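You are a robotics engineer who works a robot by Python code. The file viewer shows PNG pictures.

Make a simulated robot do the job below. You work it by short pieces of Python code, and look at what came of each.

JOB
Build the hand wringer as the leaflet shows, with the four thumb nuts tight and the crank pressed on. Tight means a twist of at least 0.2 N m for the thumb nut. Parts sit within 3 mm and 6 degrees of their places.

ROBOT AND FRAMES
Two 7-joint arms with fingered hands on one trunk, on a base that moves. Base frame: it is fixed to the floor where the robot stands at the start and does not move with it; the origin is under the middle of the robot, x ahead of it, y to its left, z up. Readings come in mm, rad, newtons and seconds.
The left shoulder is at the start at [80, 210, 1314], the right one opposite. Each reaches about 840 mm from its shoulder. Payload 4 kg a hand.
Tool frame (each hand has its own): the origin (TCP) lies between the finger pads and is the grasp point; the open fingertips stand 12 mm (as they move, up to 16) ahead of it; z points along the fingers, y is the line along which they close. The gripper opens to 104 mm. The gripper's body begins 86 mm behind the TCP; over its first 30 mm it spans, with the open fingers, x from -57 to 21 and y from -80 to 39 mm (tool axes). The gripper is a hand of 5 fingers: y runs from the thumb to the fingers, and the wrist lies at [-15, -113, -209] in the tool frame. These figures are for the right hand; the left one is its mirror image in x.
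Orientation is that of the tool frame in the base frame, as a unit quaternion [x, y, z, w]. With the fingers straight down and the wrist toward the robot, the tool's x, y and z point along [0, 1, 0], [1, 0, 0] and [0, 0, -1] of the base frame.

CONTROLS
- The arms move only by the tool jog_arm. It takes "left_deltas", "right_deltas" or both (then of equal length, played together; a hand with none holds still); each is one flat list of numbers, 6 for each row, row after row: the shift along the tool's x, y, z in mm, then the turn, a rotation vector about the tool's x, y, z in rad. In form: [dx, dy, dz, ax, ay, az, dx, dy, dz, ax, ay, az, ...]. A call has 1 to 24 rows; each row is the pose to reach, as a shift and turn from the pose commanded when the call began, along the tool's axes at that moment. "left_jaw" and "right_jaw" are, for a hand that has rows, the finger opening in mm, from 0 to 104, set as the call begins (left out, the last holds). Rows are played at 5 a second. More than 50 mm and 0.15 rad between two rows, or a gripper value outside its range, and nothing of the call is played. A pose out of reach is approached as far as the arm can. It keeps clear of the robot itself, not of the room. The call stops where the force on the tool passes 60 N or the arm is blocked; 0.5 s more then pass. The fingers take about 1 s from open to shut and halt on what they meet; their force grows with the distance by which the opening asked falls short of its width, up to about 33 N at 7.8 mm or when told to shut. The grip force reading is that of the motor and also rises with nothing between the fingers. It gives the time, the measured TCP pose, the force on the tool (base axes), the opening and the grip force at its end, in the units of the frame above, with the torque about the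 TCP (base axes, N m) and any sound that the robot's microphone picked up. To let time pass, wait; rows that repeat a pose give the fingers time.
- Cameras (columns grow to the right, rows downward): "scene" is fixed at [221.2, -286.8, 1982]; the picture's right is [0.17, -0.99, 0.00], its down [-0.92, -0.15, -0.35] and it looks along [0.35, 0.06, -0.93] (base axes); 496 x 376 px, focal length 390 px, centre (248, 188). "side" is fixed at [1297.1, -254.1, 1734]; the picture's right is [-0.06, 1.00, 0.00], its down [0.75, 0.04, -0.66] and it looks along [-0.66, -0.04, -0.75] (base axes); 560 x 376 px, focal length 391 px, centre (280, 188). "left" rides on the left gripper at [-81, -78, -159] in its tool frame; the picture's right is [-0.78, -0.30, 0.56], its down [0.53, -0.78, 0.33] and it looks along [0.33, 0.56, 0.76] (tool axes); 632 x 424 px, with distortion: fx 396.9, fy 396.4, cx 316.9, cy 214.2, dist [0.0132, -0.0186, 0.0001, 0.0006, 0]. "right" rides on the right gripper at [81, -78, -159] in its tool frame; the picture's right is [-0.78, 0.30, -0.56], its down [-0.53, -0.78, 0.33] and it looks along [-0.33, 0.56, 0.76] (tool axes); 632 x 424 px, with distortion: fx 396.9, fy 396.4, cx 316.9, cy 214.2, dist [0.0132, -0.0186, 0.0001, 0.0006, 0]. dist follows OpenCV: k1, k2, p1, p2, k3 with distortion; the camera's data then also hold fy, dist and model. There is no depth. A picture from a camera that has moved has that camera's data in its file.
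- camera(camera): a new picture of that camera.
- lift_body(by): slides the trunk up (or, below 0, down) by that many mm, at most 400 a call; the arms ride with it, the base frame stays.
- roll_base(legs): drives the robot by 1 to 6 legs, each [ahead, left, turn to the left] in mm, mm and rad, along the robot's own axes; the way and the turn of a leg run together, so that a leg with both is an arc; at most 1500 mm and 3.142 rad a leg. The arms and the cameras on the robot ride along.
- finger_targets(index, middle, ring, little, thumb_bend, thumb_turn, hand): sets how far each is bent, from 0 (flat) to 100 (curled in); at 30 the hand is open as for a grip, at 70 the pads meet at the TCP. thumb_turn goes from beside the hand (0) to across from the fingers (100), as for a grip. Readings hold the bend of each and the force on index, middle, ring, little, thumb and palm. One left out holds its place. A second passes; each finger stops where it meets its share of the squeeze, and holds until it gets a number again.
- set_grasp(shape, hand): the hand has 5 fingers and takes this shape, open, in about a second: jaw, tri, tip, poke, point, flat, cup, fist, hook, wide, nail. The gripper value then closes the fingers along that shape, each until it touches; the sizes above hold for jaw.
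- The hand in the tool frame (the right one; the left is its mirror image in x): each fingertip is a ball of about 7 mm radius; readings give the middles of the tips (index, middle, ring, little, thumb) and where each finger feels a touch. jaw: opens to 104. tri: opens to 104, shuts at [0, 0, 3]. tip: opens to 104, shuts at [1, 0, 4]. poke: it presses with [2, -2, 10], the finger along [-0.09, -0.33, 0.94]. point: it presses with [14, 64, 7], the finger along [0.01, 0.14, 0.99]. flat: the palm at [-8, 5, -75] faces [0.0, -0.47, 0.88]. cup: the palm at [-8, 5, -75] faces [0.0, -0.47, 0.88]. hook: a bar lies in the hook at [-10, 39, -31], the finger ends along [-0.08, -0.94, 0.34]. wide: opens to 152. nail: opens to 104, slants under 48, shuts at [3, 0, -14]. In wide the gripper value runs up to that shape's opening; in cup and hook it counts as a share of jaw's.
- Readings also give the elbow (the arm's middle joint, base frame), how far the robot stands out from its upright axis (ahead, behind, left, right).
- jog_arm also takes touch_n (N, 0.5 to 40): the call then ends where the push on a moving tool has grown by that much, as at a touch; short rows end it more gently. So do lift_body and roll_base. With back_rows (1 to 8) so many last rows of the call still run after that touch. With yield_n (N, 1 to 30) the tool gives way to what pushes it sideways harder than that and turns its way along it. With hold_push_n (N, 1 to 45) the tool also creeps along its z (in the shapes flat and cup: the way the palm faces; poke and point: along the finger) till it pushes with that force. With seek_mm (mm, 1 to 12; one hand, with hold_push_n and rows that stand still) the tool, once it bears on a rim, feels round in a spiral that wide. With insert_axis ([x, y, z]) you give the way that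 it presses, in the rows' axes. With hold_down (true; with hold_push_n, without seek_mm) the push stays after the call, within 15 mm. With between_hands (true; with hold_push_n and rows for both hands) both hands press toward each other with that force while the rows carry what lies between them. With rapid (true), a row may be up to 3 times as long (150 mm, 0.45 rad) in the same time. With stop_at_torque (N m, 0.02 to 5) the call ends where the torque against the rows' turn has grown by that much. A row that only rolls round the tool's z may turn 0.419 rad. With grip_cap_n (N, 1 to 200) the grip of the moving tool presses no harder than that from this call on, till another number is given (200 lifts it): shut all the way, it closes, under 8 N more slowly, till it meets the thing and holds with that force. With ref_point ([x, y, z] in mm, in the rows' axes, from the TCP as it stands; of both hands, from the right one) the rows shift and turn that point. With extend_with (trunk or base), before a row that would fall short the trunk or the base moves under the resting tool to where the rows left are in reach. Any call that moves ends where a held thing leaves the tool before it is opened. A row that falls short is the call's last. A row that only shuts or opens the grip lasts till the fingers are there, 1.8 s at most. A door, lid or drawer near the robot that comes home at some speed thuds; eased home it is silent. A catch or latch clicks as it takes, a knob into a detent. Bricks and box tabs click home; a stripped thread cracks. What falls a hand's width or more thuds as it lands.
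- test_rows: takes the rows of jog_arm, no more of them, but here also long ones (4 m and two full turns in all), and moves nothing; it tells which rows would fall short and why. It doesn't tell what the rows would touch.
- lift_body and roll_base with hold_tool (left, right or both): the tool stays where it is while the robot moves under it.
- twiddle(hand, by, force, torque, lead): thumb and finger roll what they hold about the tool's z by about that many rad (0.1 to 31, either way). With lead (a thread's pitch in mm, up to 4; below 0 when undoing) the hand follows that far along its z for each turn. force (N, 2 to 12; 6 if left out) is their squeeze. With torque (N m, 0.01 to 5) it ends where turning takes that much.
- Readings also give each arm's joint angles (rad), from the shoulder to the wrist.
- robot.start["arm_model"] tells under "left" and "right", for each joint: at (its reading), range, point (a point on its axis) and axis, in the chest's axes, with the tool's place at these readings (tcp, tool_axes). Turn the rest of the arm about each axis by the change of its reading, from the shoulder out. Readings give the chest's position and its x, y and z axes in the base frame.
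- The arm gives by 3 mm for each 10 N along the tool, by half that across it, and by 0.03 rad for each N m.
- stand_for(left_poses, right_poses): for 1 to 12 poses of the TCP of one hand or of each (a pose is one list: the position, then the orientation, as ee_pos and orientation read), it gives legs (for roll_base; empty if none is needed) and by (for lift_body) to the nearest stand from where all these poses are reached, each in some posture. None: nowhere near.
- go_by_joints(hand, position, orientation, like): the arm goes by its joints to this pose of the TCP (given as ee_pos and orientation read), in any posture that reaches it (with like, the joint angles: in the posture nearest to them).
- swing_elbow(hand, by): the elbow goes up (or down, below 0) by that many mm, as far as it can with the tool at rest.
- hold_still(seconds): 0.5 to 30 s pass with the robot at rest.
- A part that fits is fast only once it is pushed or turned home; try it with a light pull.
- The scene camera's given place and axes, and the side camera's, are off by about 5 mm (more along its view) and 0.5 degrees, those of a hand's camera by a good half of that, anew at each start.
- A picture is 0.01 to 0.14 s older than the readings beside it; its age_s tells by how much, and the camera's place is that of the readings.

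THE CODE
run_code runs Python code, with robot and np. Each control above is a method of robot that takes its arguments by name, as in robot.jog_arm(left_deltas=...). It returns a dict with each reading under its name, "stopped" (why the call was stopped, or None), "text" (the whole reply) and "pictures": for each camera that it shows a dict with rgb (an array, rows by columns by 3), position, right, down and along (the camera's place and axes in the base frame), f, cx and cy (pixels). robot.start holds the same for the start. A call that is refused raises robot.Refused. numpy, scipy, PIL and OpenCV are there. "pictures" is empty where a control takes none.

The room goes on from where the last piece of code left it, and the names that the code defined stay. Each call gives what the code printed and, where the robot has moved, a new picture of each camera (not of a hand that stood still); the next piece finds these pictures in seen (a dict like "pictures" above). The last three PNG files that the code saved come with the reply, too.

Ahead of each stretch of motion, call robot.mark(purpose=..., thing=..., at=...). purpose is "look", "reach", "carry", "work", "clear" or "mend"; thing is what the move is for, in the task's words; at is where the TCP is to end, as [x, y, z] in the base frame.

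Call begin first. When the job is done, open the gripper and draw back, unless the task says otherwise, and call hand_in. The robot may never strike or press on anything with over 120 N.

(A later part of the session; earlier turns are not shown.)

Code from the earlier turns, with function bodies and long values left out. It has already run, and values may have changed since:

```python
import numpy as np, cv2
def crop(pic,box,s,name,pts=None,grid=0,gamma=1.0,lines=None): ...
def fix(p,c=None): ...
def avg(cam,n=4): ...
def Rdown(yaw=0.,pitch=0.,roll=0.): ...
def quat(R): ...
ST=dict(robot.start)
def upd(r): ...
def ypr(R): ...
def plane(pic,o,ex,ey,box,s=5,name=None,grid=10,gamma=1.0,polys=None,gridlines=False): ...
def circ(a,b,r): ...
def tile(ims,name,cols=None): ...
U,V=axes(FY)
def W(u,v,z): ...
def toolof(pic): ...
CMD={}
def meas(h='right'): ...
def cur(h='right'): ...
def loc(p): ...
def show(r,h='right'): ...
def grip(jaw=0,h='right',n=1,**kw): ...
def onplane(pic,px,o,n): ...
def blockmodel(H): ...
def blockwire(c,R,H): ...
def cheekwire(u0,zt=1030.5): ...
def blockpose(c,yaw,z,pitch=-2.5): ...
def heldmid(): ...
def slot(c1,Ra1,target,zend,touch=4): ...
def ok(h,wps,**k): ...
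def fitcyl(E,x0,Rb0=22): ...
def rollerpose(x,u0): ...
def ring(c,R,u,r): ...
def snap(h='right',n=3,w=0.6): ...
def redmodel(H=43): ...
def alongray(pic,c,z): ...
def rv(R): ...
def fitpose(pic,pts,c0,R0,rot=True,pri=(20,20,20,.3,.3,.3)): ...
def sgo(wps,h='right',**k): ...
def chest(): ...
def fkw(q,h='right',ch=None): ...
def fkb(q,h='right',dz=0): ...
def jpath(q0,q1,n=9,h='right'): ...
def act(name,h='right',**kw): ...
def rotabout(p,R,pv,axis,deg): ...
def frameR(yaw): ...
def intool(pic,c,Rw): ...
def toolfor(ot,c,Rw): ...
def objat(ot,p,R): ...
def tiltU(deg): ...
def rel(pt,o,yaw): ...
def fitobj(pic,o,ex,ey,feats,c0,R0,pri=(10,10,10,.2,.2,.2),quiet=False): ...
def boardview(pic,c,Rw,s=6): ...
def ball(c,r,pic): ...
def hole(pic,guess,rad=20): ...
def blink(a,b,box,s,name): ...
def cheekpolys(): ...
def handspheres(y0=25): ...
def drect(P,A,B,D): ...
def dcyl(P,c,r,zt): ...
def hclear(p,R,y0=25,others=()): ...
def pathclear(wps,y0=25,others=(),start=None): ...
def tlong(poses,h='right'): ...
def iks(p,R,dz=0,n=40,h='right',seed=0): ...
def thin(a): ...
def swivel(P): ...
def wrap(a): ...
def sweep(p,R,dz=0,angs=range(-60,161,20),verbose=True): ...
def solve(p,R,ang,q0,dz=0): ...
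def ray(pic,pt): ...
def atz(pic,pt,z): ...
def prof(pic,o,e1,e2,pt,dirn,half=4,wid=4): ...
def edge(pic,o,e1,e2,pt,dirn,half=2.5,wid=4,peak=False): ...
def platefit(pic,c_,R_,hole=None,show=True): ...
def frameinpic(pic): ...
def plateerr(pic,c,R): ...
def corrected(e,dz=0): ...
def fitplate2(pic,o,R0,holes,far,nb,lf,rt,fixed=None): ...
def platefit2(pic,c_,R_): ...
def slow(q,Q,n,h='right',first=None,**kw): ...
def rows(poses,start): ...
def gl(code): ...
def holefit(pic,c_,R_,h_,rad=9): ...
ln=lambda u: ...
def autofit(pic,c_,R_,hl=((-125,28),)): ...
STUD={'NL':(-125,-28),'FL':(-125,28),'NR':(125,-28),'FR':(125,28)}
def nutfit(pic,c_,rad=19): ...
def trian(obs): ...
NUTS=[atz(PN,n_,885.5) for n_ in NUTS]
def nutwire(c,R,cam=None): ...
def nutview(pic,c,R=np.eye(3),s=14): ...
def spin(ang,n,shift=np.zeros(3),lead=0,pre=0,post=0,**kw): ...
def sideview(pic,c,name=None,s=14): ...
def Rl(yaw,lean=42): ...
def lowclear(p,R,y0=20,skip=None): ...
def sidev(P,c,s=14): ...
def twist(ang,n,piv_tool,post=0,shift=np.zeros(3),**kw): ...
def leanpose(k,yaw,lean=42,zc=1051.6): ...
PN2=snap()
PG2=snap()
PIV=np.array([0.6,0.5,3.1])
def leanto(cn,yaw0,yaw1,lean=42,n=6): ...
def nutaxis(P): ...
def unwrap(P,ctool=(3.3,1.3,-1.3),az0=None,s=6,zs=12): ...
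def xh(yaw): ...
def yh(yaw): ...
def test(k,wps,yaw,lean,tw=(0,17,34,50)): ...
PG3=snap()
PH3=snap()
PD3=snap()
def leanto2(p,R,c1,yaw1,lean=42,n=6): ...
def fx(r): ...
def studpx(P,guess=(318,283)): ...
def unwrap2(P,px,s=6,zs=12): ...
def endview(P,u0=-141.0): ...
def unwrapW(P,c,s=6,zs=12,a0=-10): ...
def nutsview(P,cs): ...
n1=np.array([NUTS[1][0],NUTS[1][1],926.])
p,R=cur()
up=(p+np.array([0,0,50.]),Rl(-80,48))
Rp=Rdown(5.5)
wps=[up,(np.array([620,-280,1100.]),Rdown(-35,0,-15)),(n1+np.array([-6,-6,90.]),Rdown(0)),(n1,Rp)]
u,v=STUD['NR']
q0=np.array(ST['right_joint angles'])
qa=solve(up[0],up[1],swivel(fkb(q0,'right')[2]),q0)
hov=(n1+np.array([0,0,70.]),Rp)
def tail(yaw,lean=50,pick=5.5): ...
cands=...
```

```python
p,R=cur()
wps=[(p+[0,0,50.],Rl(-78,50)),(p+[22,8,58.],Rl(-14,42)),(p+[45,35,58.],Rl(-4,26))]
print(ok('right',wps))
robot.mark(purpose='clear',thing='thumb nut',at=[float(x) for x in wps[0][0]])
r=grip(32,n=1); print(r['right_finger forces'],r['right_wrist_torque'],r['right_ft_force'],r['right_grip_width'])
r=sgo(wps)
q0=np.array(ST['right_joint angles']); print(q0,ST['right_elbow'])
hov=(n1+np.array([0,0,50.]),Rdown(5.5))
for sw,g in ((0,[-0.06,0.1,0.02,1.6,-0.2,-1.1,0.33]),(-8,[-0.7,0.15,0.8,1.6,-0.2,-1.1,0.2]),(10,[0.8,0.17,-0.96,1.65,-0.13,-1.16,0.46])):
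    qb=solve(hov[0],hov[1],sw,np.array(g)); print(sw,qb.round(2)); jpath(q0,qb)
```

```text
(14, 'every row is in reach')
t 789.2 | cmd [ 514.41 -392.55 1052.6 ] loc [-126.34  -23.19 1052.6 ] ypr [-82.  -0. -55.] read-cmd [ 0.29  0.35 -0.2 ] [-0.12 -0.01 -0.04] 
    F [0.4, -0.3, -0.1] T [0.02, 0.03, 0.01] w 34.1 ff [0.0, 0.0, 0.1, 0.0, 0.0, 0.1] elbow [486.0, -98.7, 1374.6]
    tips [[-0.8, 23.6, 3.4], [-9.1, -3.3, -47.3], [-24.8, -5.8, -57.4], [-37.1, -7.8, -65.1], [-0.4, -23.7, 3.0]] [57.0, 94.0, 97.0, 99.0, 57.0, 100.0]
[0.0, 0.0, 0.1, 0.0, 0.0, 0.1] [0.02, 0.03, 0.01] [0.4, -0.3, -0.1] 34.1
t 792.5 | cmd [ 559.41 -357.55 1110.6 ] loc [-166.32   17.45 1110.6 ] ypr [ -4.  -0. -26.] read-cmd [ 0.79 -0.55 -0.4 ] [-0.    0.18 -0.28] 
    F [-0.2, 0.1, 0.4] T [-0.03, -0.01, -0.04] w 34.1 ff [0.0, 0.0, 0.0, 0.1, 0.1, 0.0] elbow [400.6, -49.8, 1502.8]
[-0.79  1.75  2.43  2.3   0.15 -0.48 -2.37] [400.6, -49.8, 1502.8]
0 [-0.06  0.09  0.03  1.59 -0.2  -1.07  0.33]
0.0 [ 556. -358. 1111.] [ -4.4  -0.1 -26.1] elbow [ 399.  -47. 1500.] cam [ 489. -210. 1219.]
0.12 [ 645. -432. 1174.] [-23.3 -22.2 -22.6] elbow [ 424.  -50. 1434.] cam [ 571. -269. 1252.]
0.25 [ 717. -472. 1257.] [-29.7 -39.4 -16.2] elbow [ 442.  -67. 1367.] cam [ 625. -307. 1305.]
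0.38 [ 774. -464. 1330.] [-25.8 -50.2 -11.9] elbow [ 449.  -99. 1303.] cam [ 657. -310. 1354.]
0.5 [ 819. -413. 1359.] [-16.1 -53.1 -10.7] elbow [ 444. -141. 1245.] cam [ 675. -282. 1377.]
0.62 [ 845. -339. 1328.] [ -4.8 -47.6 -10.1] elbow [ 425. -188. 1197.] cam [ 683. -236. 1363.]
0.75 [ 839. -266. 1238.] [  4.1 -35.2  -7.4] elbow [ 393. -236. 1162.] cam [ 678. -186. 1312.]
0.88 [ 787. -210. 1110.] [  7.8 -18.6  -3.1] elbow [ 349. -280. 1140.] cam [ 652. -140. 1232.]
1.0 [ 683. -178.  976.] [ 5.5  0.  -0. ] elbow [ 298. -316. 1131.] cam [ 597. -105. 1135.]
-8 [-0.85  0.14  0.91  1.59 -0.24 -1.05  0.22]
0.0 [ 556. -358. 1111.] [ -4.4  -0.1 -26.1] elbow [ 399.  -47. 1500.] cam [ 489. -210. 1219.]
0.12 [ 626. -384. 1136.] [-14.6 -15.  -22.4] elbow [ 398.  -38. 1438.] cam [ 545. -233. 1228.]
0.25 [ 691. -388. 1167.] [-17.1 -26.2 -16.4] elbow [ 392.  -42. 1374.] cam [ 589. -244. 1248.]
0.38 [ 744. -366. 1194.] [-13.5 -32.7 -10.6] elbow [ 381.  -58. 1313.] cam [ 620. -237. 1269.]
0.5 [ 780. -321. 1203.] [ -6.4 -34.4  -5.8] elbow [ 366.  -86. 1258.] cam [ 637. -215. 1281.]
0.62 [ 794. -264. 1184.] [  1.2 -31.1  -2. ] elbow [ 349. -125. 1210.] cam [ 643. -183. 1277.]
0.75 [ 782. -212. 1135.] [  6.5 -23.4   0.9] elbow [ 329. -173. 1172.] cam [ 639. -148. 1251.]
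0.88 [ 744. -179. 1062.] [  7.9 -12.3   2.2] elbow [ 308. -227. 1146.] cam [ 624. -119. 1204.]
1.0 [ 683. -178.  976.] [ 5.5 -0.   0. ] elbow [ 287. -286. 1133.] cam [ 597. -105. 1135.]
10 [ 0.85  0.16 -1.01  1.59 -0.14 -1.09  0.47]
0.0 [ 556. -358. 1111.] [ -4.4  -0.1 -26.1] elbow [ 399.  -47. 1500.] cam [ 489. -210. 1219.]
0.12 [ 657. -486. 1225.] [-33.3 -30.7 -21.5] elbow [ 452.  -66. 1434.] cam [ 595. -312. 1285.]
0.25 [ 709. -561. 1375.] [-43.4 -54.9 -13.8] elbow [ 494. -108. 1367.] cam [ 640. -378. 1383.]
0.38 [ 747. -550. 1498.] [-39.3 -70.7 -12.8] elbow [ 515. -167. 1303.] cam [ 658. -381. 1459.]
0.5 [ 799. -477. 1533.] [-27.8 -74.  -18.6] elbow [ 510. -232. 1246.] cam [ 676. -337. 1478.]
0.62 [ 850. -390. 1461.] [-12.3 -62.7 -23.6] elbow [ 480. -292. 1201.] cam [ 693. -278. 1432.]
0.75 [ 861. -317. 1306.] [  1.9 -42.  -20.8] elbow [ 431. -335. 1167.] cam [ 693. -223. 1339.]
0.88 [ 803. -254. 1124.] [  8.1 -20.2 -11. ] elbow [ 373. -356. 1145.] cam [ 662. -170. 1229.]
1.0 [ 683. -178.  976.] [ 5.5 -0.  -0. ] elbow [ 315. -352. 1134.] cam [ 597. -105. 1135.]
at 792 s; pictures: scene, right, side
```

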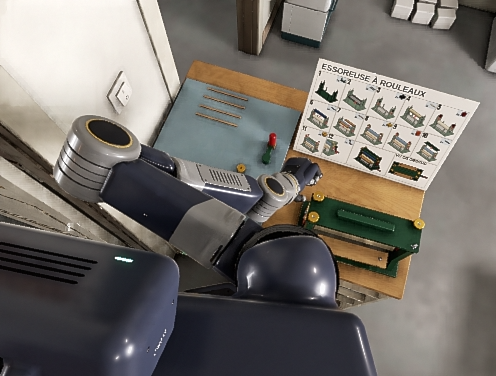

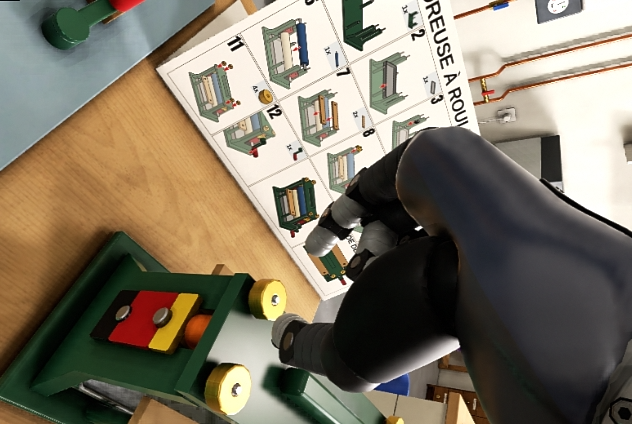

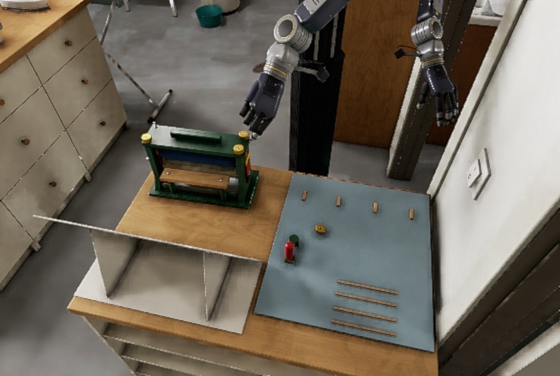

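```python
robot.mark(purpose='reach',thing='thumb nut',at=[float(n1[0]),float(n1[1]),884.])
Rp=Rdown(5.5)
try:
    r=act('go_by_joints',position=[float(x) for x in hov[0]],orientation=[float(x) for x in quat(Rp)],like=[-0.9,0.16,0.98,1.59,-0.25,-1.05,0.2])
    CMD.clear(); print(r['stopped'],r['right_joint angles'],r['right_elbow'])
    r=sgo([(n1,Rp)],jaw=38)
    PN4=snap()
    c0=np.array([*NUTS[1][:2],885.5])
    c,d=nutfit(PN4,c0); print(c,d,c-c0)
    tile([nutview(PN4,c)],'t.png')
    print(ST['right_joint angles'])
    for yaw in (55,45,30): print(yaw,tlong(tail(yaw)[1:])[:170].replace('\n',' '))
except robot.Refused as e: print('refused',e)
```

```text
t 797.0 | cmd [ 682.8  -177.98  976.  ] loc [-358.99  119.19  976.  ] ypr [5.5 0.  0. ] read-cmd [-0.1  -1.32 -0.7 ] [ 0.16  0.01 -0.08] 
    F [1.2, 0.5, 0.4] T [0.01, 0.03, 0.03] w 34.1 ff [0.0, 0.0, 0.0, 0.0, 0.1, 0.0] elbow [287.8, -290.8, 1131.9]
None [-0.873, 0.126, 0.915, 1.604, -0.241, -1.049, 0.237] [287.8, -290.8, 1131.9]
t 798.0 | cmd [ 682.83 -178.04  926.  ] loc [-358.93  119.23  926.  ] ypr [5.5 0.  0. ] read-cmd [ 0.77 -0.66  0.3 ] [ 0.16  0.01 -0.07] 
    F [-0.3, 0.1, -0.2] T [-0.03, 0.0, 0.02] w 39.0 ff [0.0, 0.1, 0.0, 0.0, 0.1, 0.1] elbow [284.2, -297.7, 1131.9]
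    pic-cmd [-1.25 -0.98  1.65] [ 0.18 -0.1   0.05]
[ 680.77 -178.54  885.5 ] 6.534864522728635 [-2.05 -0.51  0.  ]
[-0.867, 0.099, 0.904, 1.454, -0.251, -0.89, 0.293]
55 every row is in reach right fingertips at the last pose, as now bent (base frame): [[506.0, -645.0, 1052.0], [479.0, -610.0, 1092.0], [475.0, -613.0, 1109.0], [474.0, -61
45 every row is in reach right fingertips at the last pose, as now bent (base frame): [[505.0, -650.0, 1052.0], [484.0, -610.0, 1092.0], [480.0, -613.0, 1109.0], [479.0, -61
30 every row is in reach right fingertips at the last pose, as now bent (base frame): [[502.0, -656.0, 1052.0], [493.0, -612.0, 1092.0], [488.0, -614.0, 1109.0], [486.0, -61
at 798 s; pictures: scene, right, side, t.png
```

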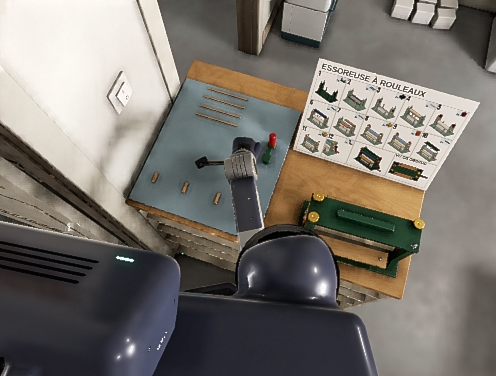

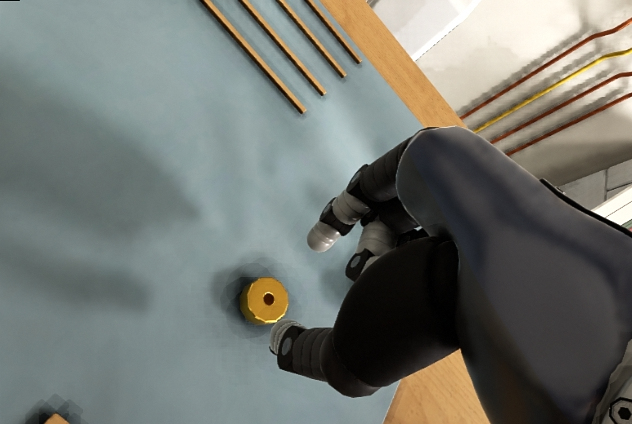

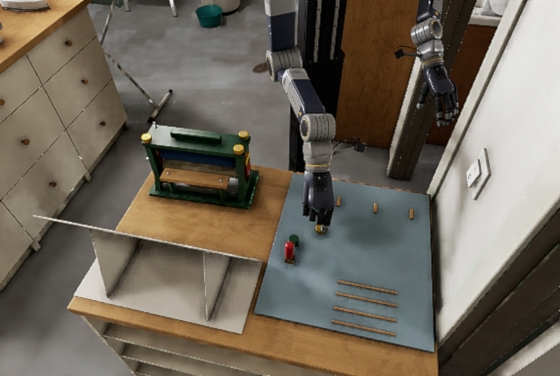

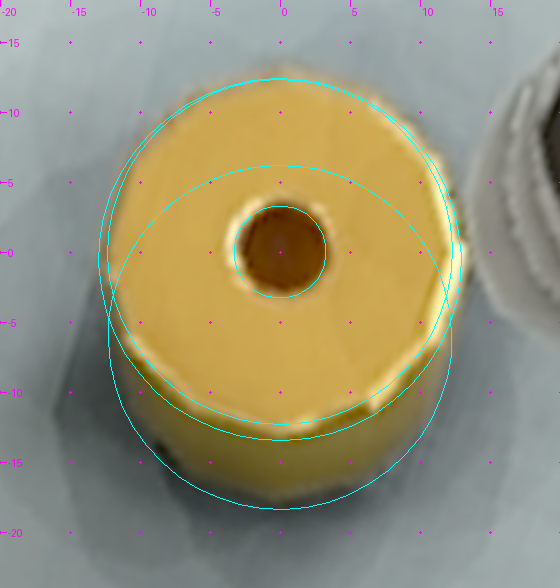

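```python
g=np.array([682.2,-177.9,883.6])
r=sgo([(g,Rp)],v=20,acc=8,touch_n=6)
r=grip(10,grip_cap_n=9)
PG4=snap()
print(r['right_touch'])
blink(PG3,PG4,(250,235,350,335),7,'b.png')
```

```text
t 800.0 | cmd [ 682.2 -177.9  883.6] loc [-358.99  118.59  883.6 ] ypr [5.5 0.  0. ] read-cmd [-1.   0.8  0.9] [ 0.16  0.01 -0.07] 
    F [0.1, -0.7, -0.7] T [0.03, 0.0, 0.0] w 39.1 ff [0.0, 0.0, 0.0, 0.0, 0.1, 0.1] elbow [286.1, -298.1, 1133.5]
t 801.4 | cmd [ 682.2 -177.9  883.6] loc [-358.99  118.59  883.6 ] ypr [5.5 0.  0. ] read-cmd [-1.1  0.9  0.9] [ 0.16  0.01 -0.07] 
    F [-0.5, 0.4, 0.0] T [0.02, 0.0, -0.02] w 22.1 ff [7.7, 0.0, 0.0, 0.0, 7.7, 0.1] elbow [286.1, -298.1, 1133.5]
    tips [[0.5, 16.5, 3.6], [-8.7, -2.6, -54.1], [-24.7, -7.4, -60.9], [-36.6, -7.5, -67.5], [-0.5, -18.6, 1.7]] [62.0, 97.0, 99.0, 100.0, 61.0, 100.0]
    pic-cmd [-0.53  1.83  0.87] [ 0.28 -0.    0.03]
[[0.4, 12.5, 4.3], None, None, None, [-0.1, -13.1, 2.8]]
at 801 s; pictures: scene, right, side, b.png
```

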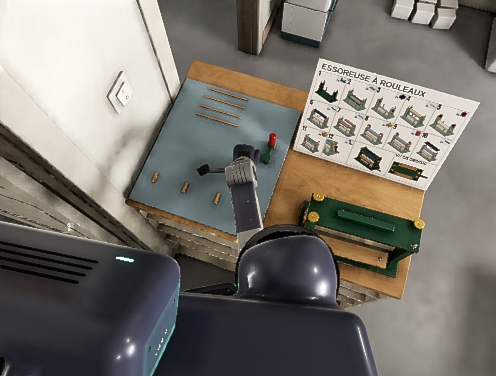

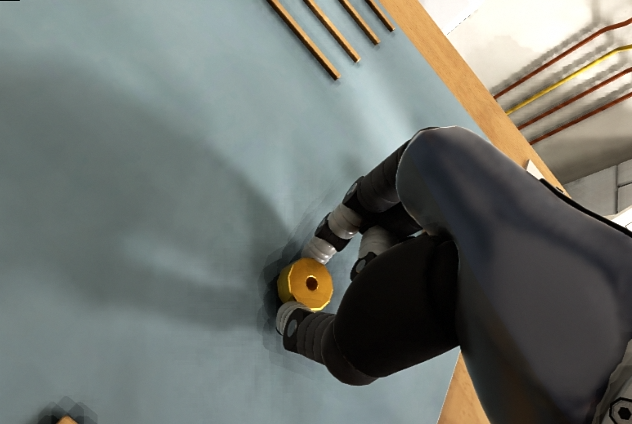

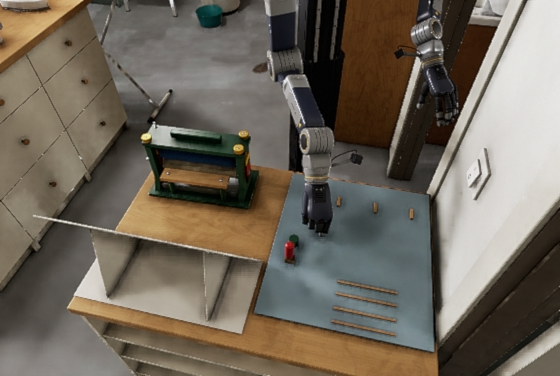

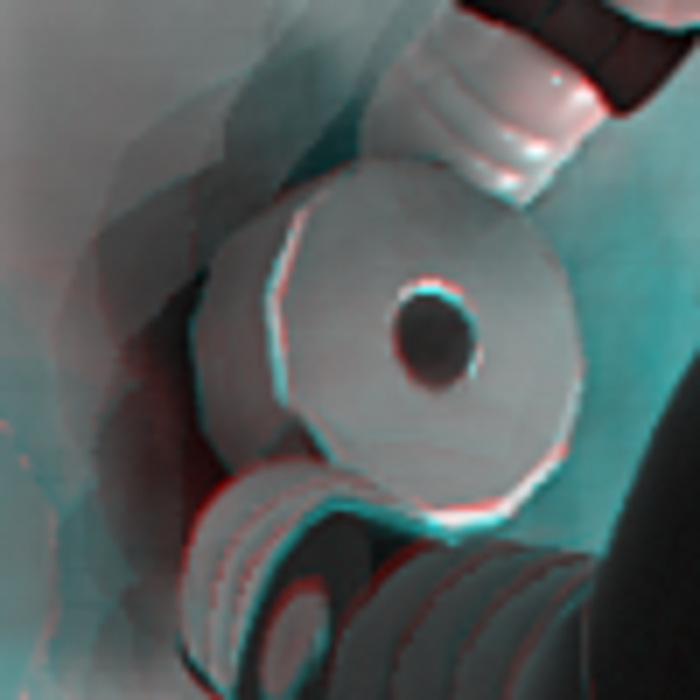

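```python
ot4=np.array([-0.4,-0.9,-1.3]); OT=(np.array([ot4[0],ot4[1],0.]),np.eye(3))
Rs=Rdown(38); u,v=STUD['NR']
h=W(u-0.5,v+0.5,1094.)-Rs@OT[0]
p,R=cur()
wps=[(p+np.array([0,0,80.]),Rp),(np.array([600,-270,1095.]),Rdown(12)),(W(-110,-20,1116),Rdown(20)),(h+np.array([4,36,20.]),Rs),(h,Rs)]
print(pathclear(wps),[loc(w[0]) for w in wps])
robot.mark(purpose='carry',thing='thumb nut',at=[float(h[0]),float(h[1]),1059.])
r=sgo(wps,v=34,acc=9)
PH4=snap()
print(r['right_touch'],r['right_finger forces'],r['right_joint angles'])
blink(PG4,PH4,(250,235,350,335),7,'b.png')
pt,Rt=toolof(PH4); print('nut',loc(pt+Rt@ot4),'cam',loc(fix(PH4)['position']))
ims=[plane(PH4,W(u,v,z),U,V,(-10,10,-10,10),s=25,gamma=0.9,grid=2,polys=[circ(0,0,rr)]) for z,rr in ((1061.,2.2),(1042.,3.))]
tile(ims,'t.png')
```

```text
[array([131.,  59.]), array([164.,  83.]), array([241., 195.]), array([300., 305.]), array([287., 439.])] [array([-358.99,  118.59,  963.6 ]), array([-257.99,   47.62, 1095.  ]), array([-110.,  -20., 1116.]), array([  87.36,  -27.34, 1114.  ]), array([ 123.58,  -27.14, 1094.  ])]
t 807.2 | cmd [ 481.52 -640.33 1094.  ] loc [ 123.58  -27.14 1094.  ] ypr [38.  0.  0.] read-cmd [-0.32 -0.17  0.1 ] [-0.15 -0.05 -0.05] 
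    F [0.3, 0.6, -1.3] T [0.0, -0.02, 0.0] w 21.9 ff [7.6, 0.0, 0.1, 0.1, 7.6, 0.1] elbow [171.6, -530.0, 1254.5]
    pic-cmd [0.57 0.62 1.54] [-0.08 -0.1   0.07]
[[0.2, 11.4, 4.0], None, None, None, [0.5, -13.5, 2.5]] [7.6, 0.0, 0.1, 0.1, 7.6, 0.1] [-0.777, -0.96, 1.85, 1.4, 1.55, -1.571, -1.367]
nut [ 124.09  -27.21 1096.23] cam [ 123.92 -139.17 1251.57]
at 807 s; pictures: scene, right, side, b.png, t.png
```

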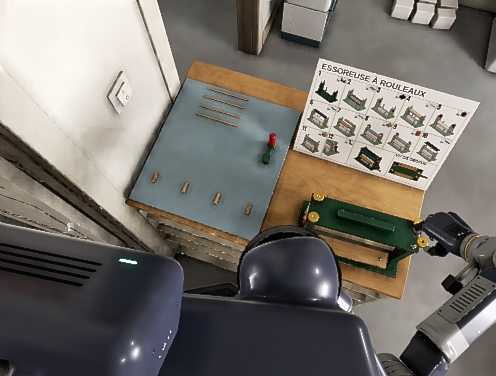

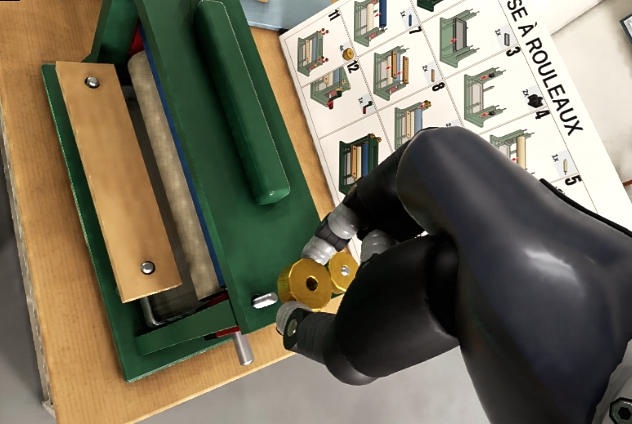

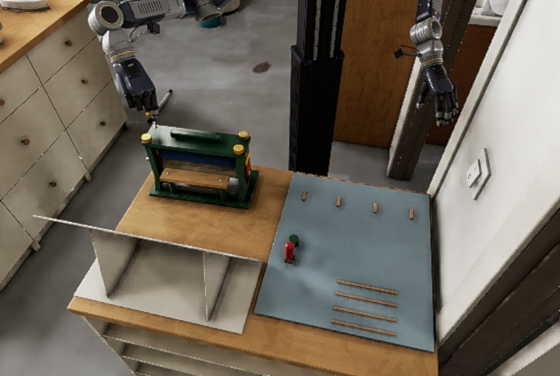

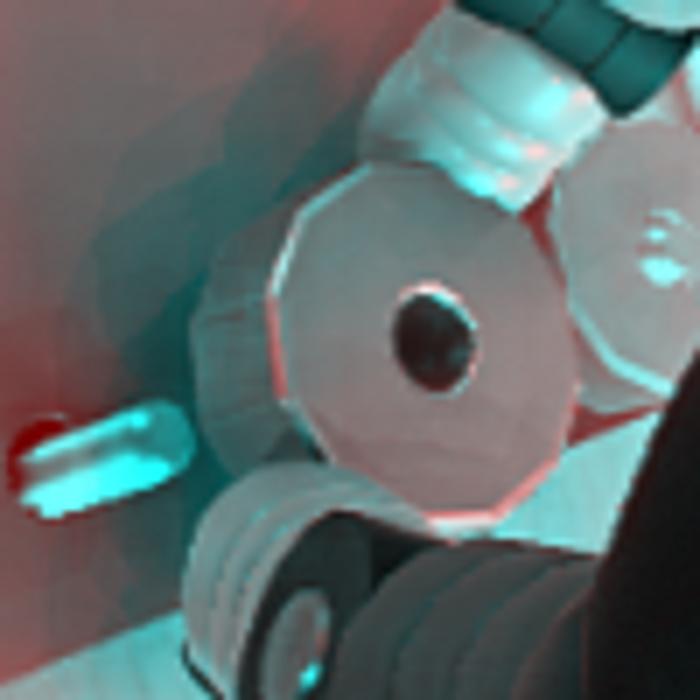

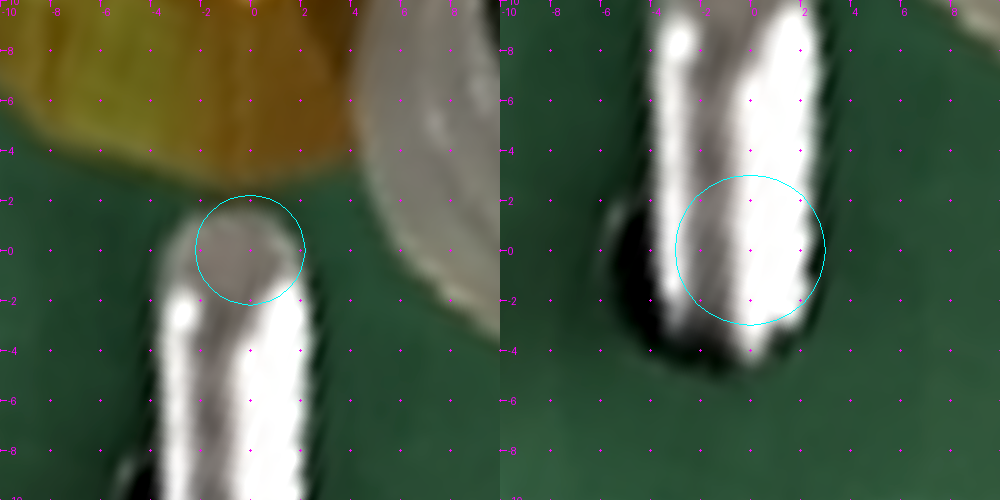

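```python
p,R=cur()
q=p+0.2*U-0.8*V
r=sgo([(np.array([q[0],q[1],1080.]),R),(np.array([q[0],q[1],1055.]),R)],v=8,acc=4,blend=4,touch_n=2.5)
print(r['stopped'],loc(meas()[0]),r['right_touch'])
PD4=snap()
crop(PD4,(235,235,355,335),7,'c.png',gamma=0.7)
```

```text
t 809.5 | cmd [ 480.63 -640.49 1058.  ] loc [ 123.84  -28.02 1058.  ] ypr [38.  0.  0.] read-cmd [1.87 0.69 0.6 ] [ 0.    0.   -0.09] 
    F [1.0, -1.5, 0.7] T [0.0, -0.02, 0.0] w 21.1 ff [8.3, 0.0, 0.1, 0.0, 7.8, 0.0] elbow [173.7, -524.9, 1242.1]
   > stopped in row 6 (right hand): the force on the tool changed by as much as was asked; the commanded pose now lies on the row's line, as far along as the tool got
stopped in row 6 (right hand): the force on the tool changed by as much as was asked; the commanded pose now lies on the row's line, as far along as the tool got [ 122.94  -26.23 1058.6 ] [[0.0, 11.1, 3.2], None, None, None, [-0.4, -13.1, 1.6]]
    pic-cmd [0.11 0.58 1.86] [ 0.1  -0.08  0.08]
at 810 s; pictures: scene, right, side, c.png
```

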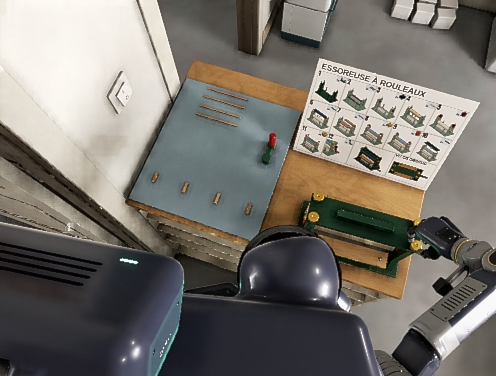

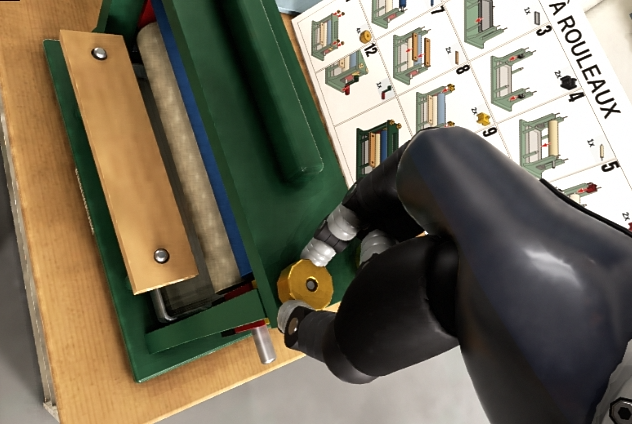

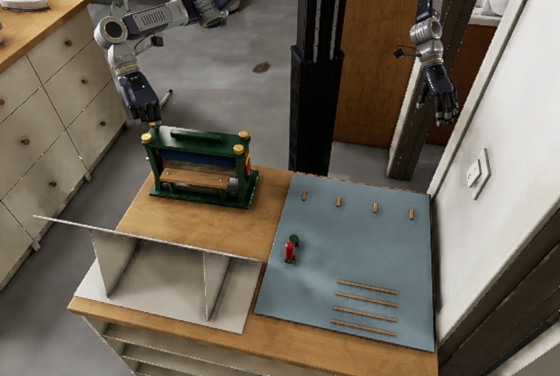

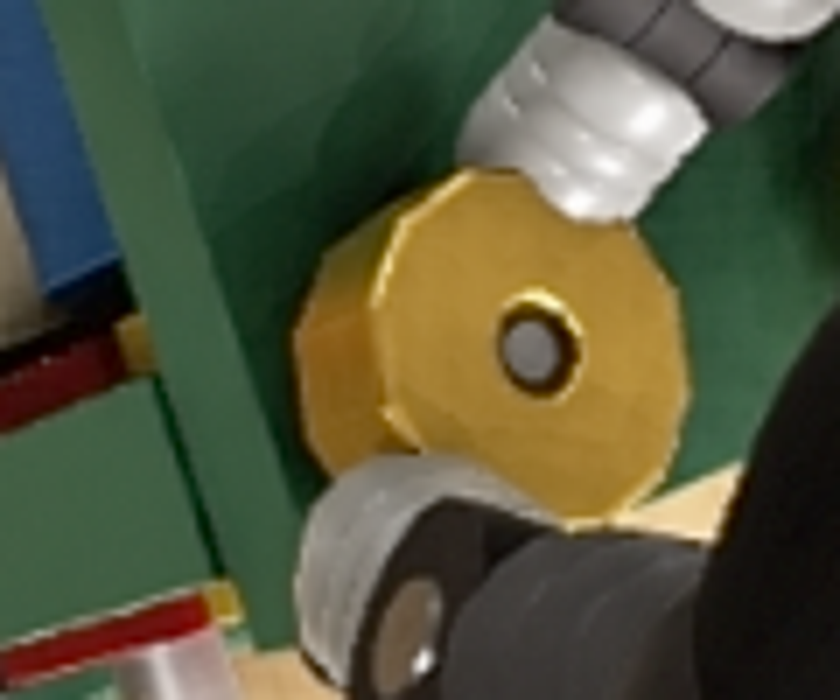

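```python
p,R=cur()
robot.mark(purpose='work',thing='thumb nut',at=[float(p[0]),float(p[1]),1056.])
r=act('twiddle',by=20,lead=1,force=6,torque=0.06)
print(loc(meas()[0]),ypr(meas()[1]))
PT4=avg('right',8)
blink(PD4,PT4,(250,235,350,335),7,'b.png')
pt,Rt=toolof(PT4); print(loc(pt))
c=W(124.4,-28.0,1057.6)
plane(PT4,c,np.array([1,0,0.]),np.array([0,1.,0]),(-20,20,-20,20),s=22,gamma=0.7,grid=5,name='t.png');
```

```text
t 849.5 | cmd [ 480.71 -640.54 1056.  ] loc [ 123.88  -27.92 1056.  ] ypr [38.  0.  0.] read-cmd [-0.21  0.64  1.3 ] [-0.15 -0.05 -0.11] 
    F [0.0, 0.1, -0.1] T [-0.01, 0.01, 0.02] w 28.8 ff [0.0, 0.0, 0.0, 0.0, 0.0, 0.0] elbow [177.1, -521.5, 1240.3]
   > fingers rolled: 15.446
   > strokes: 20
   > stopped: the twist at the wrist rose to the torque asked for
[ 123.27  -28.21 1057.3 ] [37.9  0.1 -0.2]
[ 123.42  -28.45 1058.5 ]
at 849 s; pictures: scene, right, side, b.png, t.png
```

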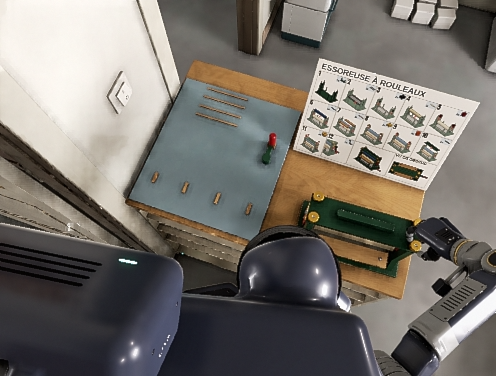

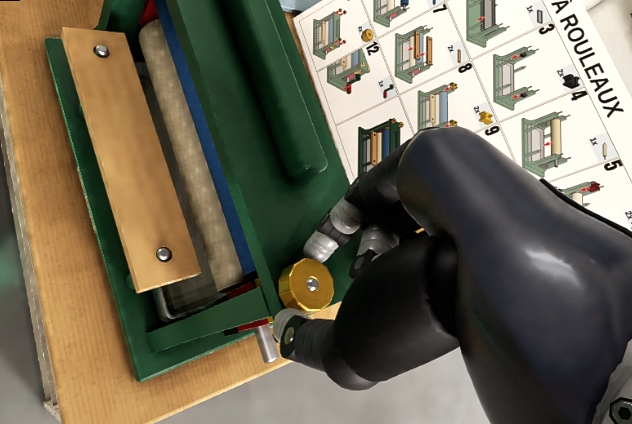

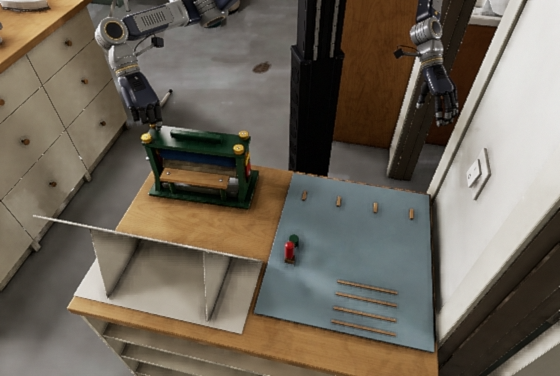

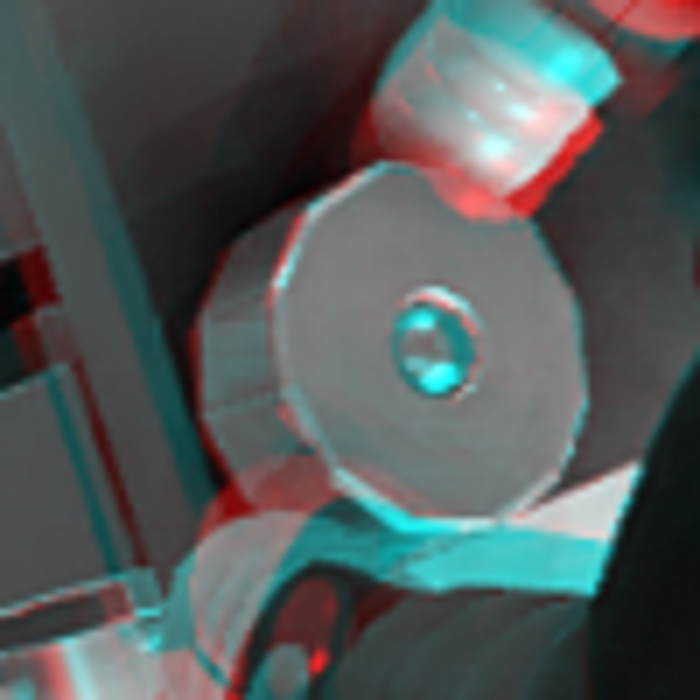

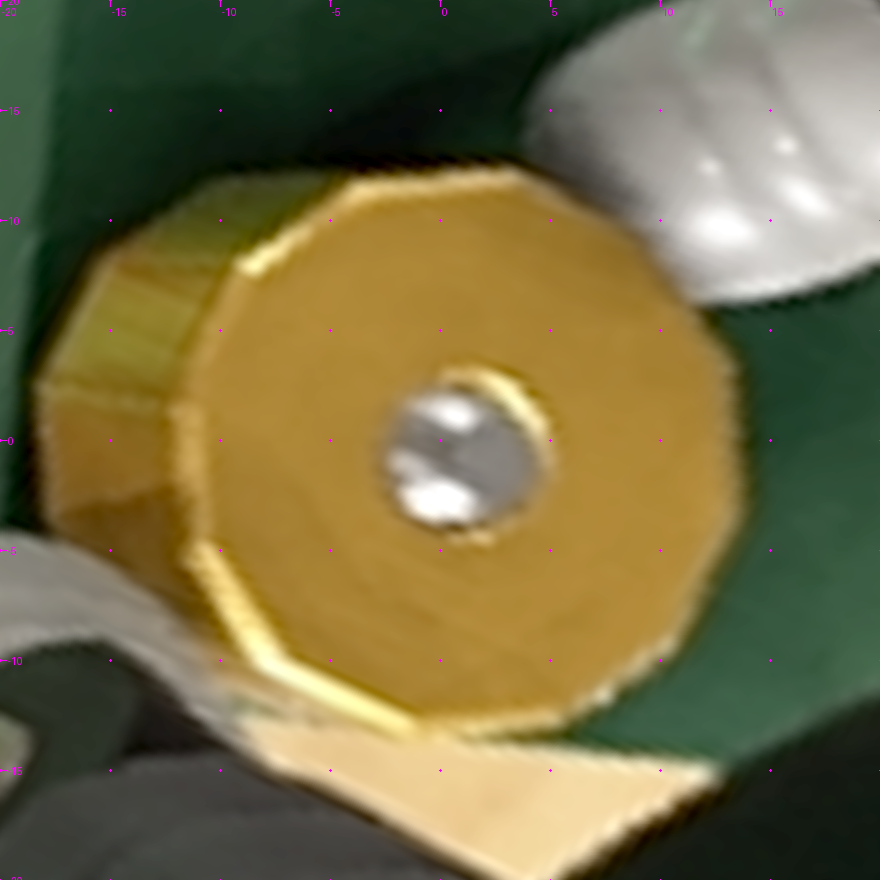

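```python
p,R=cur(); y1=37; L1=52
nutc=W(124.8,-28.4,1052.6)
q1=nutc+1.8*xh(y1)
c0=p+R@PIV; c1=q1+Rl(y1,L1)@PIV
ps=[]
for t in np.linspace(0,1,8)[1:]:
    Q=Rl(38+(y1-38)*t,L1*t); ps.append((c0+(c1-c0)*t-Q@PIV,Q))
print([lowclear(*x,y0=22,skip='NR')[[0,1,4]] for x in ps+[(q1,Rl(y1-a,L1)) for a in (15,30,45,60)]], tlong(ps+[(q1,Rl(y1-a,L1)) for a in (15,30,45,60)])[:122])
if 'every row' in tlong(ps+[(q1,Rl(y1-a,L1)) for a in (15,30,45,60)]):
    r=robot.jog_arm(right_deltas=rows(ps,(p,R)),right_jaw=32,touch_n=6); upd(r); CMD.clear(); print(r['stopped'])
    print(loc(meas()[0]),loc(ps[-1][0]),ypr(meas()[1]),r['right_ft_force'],r['right_finger forces'],r['right_joint angles'],r['right_elbow'])
    PLa=avg('right',10); print(loc(toolof(PLa)[0]),loc(fix(PLa)['position']))
    tile(nutsview(PLa,[W(124.5,-28,1042),W(124.5,28,1042)]),'t.png')
```

```text
[array([ 2., 23., 22.]), array([ 1., 21., 23.]), array([ 1., 19., 22.]), array([ 1., 17., 22.]), array([ 0., 14., 22.]), array([ 0., 13., 22.]), array([-0., 11., 21.]), array([-0.,  7., 17.]), array([-0.,  9., 14.]), array([-0., 15.,  9.]), array([-0., 21.,  3.])] every row is in reach
right fingertips at the last pose, as now bent (base frame): [[495.0, -650.0, 1050.0], [490.0, -606.
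None
[ 122.91  -31.17 1051.7 ] [ 123.5   -29.64 1052.6 ] [ 37.   -0.3 -51.9] [0.0, -0.7, -0.5] [0.0, 0.0, 0.0, 0.0, 0.0, 0.0] [0.246, -0.431, 1.293, 1.744, 1.372, -1.093, -2.342] [159.6, -316.2, 1161.7]
[ 123.01  -31.86 1053.59] [  54.92 -208.77 1088.54]
right of view (u,v) 0.93 -0.36 dist 199.2
right of view (u,v) 0.96 -0.28 dist 251.1
at 852 s; pictures: scene, right, side, t.png
```

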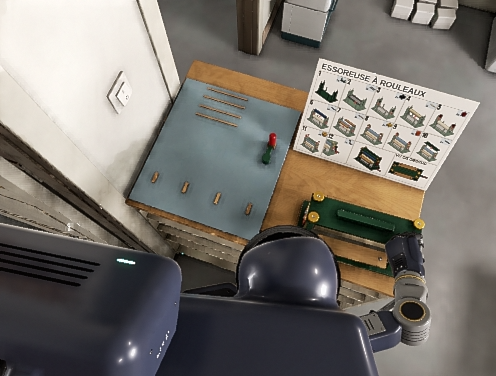

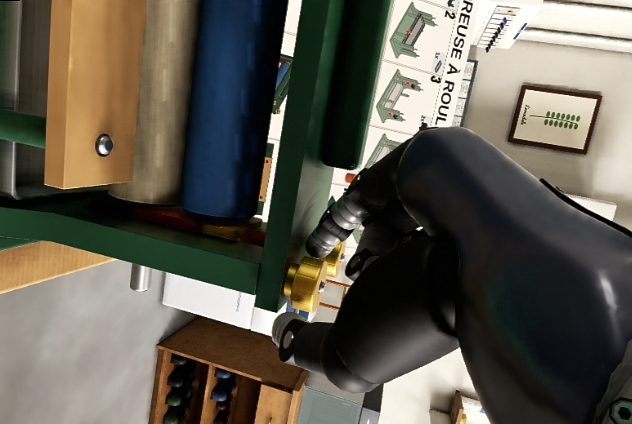

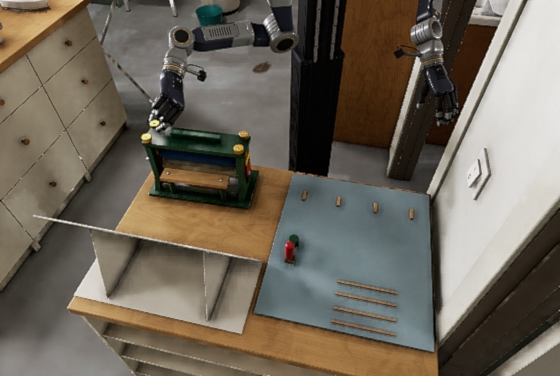

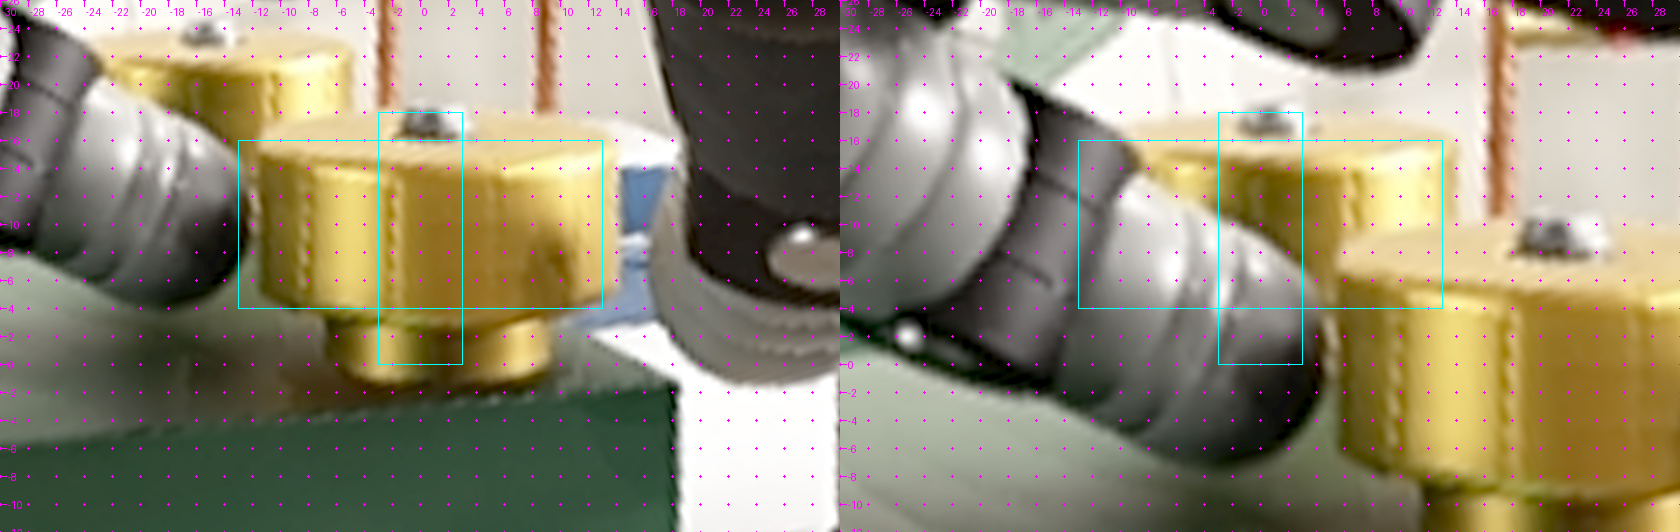

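```python
p,R=cur()
q=p-1.0*xh(37)+0.4*yh(37)
r=robot.jog_arm(right_deltas=rows([(q,R)]*3,(p,R)),right_jaw=0,grip_cap_n=200); upd(r); CMD.clear()
print(r['right_finger forces'],r['right_ft_force'],r['right_wrist_torque'],r['right_touch'],r['right_fingertips'][0],r['right_fingertips'][4],r['right_grip_width'],r['right_gripper_force'],fx(r),loc(meas()[0]))
PAa=avg('right',2); PS=[PAa]
best=-1; tot=0
for a in (10,10,8,8,6,6,6,6):
    f=fx(r); yaw=ypr(cur()[1])[0]
    sh=-np.clip(0.25*(f[0]+0.8),-0.7,0.7)*xh(yaw)
    r=twist(np.radians(a),int(np.ceil(a/3.4)),(0.8,0.0,2.8),post=0,shift=sh); tot+=a
    T=r['right_wrist_torque'][2]; f=fx(r); print('   at',tot,T,f); PS.append(avg('right',2))
    if T>=0.275 or abs(f[0])>4.5 or T<best-0.06: break
    best=max(best,T)
```

```text
[14.8, 0.0, 0.0, 0.1, 14.2, 0.1] [0.0, 0.0, 0.4] [-0.01, 0.02, -0.04] [[0.3, 13.2, 4.1], None, None, None, [0.2, -12.0, 3.4]] [0.5, 17.5, 3.7] [1.3, -16.6, 1.9] 22.6 33.5 (np.float64(0.0), np.float64(0.0)) [ 123.    -28.44 1052.4 ]
t 854.2 stopped: None []
pos [ 122.76  -28.17 1052.4 ] [ 27.1  -0.  -52.2] F [-0.7, 1.7, 0.3] T [0.03, -0.03, 0.12] w 18.4 [29.0, 0.1, 0.1, 0.0, 28.7, 0.0] [-0.4, 16.6, 3.4] [-0.1, -17.5, 2.5]
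   at 10 0.12 (np.float64(1.8), np.float64(0.2))
t 855.1 stopped: None []
pos [ 122.68  -28.28 1052.1 ] [ 17.6   0.1 -52.1] F [-0.9, 1.7, -0.3] T [0.0, -0.02, 0.13] w 18.3 [29.4, 0.0, 0.0, 0.0, 29.7, 0.0] [-0.1, 15.7, 2.9] [-0.1, -17.5, 2.5]
   at 20 0.13 (np.float64(1.9), np.float64(-0.3))
t 856.0 stopped: None []
pos [ 122.43  -27.9  1052.2 ] [  9.2  -0.  -52.2] F [-0.4, 1.8, 0.1] T [0.04, -0.05, 0.18] w 18.2 [29.8, 0.0, 0.0, 0.1, 29.8, 0.0] [-0.1, 15.7, 2.9] [-0.1, -17.5, 2.5]
   at 28 0.18 (np.float64(1.8), np.float64(-0.1))
t 857.0 stopped: None []
pos [ 123.21  -27.71 1052.2 ] [  1.1  -0.2 -52. ] F [-1.2, 3.3, 0.7] T [0.01, -0.02, 0.19] w 18.2 [30.2, 0.0, 0.1, 0.0, 30.7, 0.1] [-0.1, 15.7, 2.9] [-0.1, -17.5, 2.5]
   at 36 0.19 (np.float64(3.3), np.float64(-1.1))
t 857.8 stopped: None []
pos [ 123.45  -27.18 1052.4 ] [ -4.9  -0.4 -52. ] F [-0.4, 4.0, -0.3] T [0.03, -0.07, 0.23] w 18.2 [30.6, 0.0, 0.1, 0.1, 31.1, 0.0] [1.1, 16.1, 2.9] [-0.1, -17.1, 3.1]
   at 42 0.23 (np.float64(4.0), np.float64(-0.7))
t 858.4 stopped: None []
pos [ 124.35  -26.27 1051.6 ] [-10.5  -0.1 -52. ] F [-0.9, 6.0, -0.9] T [0.03, -0.03, 0.24] w 18.3 [30.6, 0.1, 0.1, 0.0, 31.9, 0.0] [1.1, 16.1, 2.9] [-0.1, -17.1, 3.1]
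   at 48 0.24 (np.float64(5.7), np.float64(-2.0))
at 858 s; pictures: scene, right, side
```

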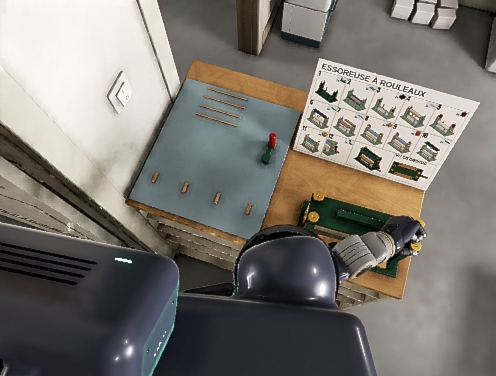

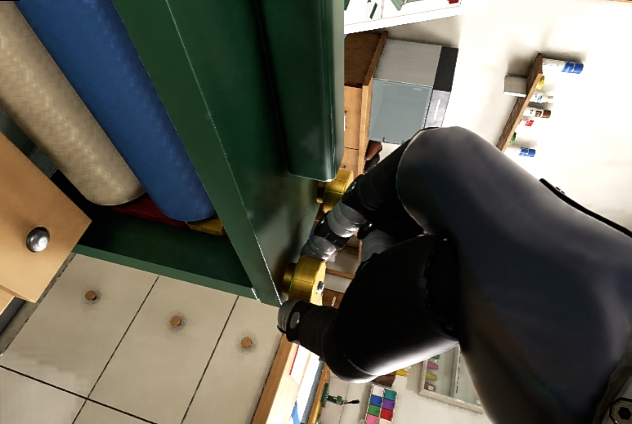

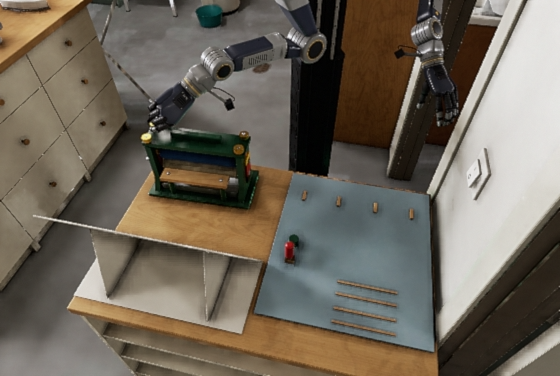

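```python
p,R=cur(); print(tlong([(p,Rl(-18,52)),(p,Rl(-26,52))])[:24], lowclear(p,Rl(-25,52),y0=18,skip='NR'))
for a,s in ((7,1.3),(6,0.6)):
    yaw=ypr(cur()[1])[0]
    r=twist(np.radians(a),3,(0.8,0.0,2.8),post=0,shift=s*xh(yaw)-0.25*yh(yaw))
    T=r['right_wrist_torque'][2]; f=fx(r); print('   ',T,f,r['right_touch'])
    if T>=0.29 or T<0.19: break
PBa=avg('right',2)
```

```text
every row is in reach
ri [-1. 16. 28. 58.  2.]
t 859.4 stopped: None []
pos [ 124.32  -25.97 1051.7 ] [-18.1  -0.8 -52. ] F [-1.1, 3.0, -0.8] T [0.01, -0.04, 0.27] w 18.2 [30.1, 0.0, 0.1, 0.1, 31.6, 0.1] [1.1, 16.1, 2.9] [-0.1, -17.1, 3.1]
    0.27 (np.float64(2.5), np.float64(-2.0)) [[1.0, 13.7, 4.3], None, None, None, [-0.3, -13.3, 2.2]]
t 860.3 stopped: None []
pos [ 124.3   -25.77 1052.  ] [-23.4  -0.1 -52.2] F [-1.1, 2.1, 0.3] T [0.03, -0.05, 0.27] w 18.2 [30.2, 0.1, 0.0, 0.0, 31.8, 0.1] [1.1, 16.1, 2.9] [0.7, -17.5, 2.6]
    0.27 (np.float64(1.5), np.float64(-1.8)) [[0.8, 12.5, 4.2], None, None, None, [1.2, -12.9, 1.3]]
at 860 s; pictures: scene, right, side
```

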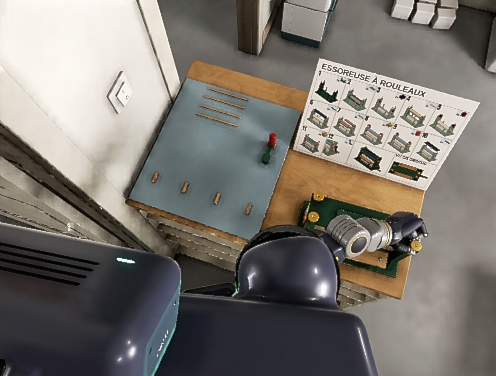

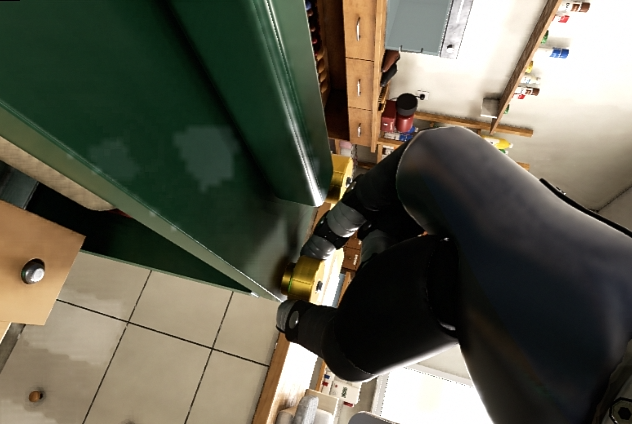

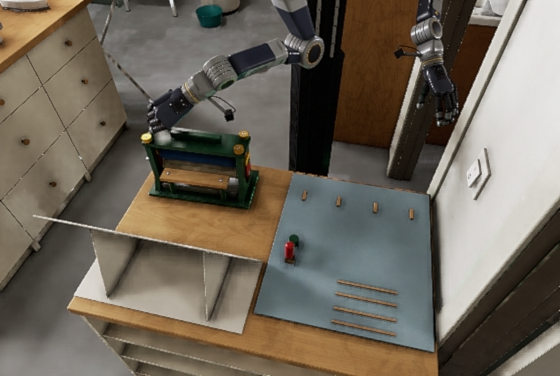

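```python
crop(PN2,(150,30,300,260),5,'a.png',gamma=0.55,grid=10)
crop(PG2,(170,0,330,230),5,'b.png',gamma=0.55,grid=10)
crop(PD3,(170,0,300,110),8,'c.png',gamma=0.55,grid=10)
for P in (PN2,PG2,PD3,PH3): print(fix(P)['position'])
```

```text
[ 688.13 -136.28 1082.52]
[ 688.47 -136.95 1040.57]
[ 417.32 -328.67 1216.2 ]
[ 418.49 -328.56 1252.16]
at 860 s; pictures: a.png, b.png, c.png
```

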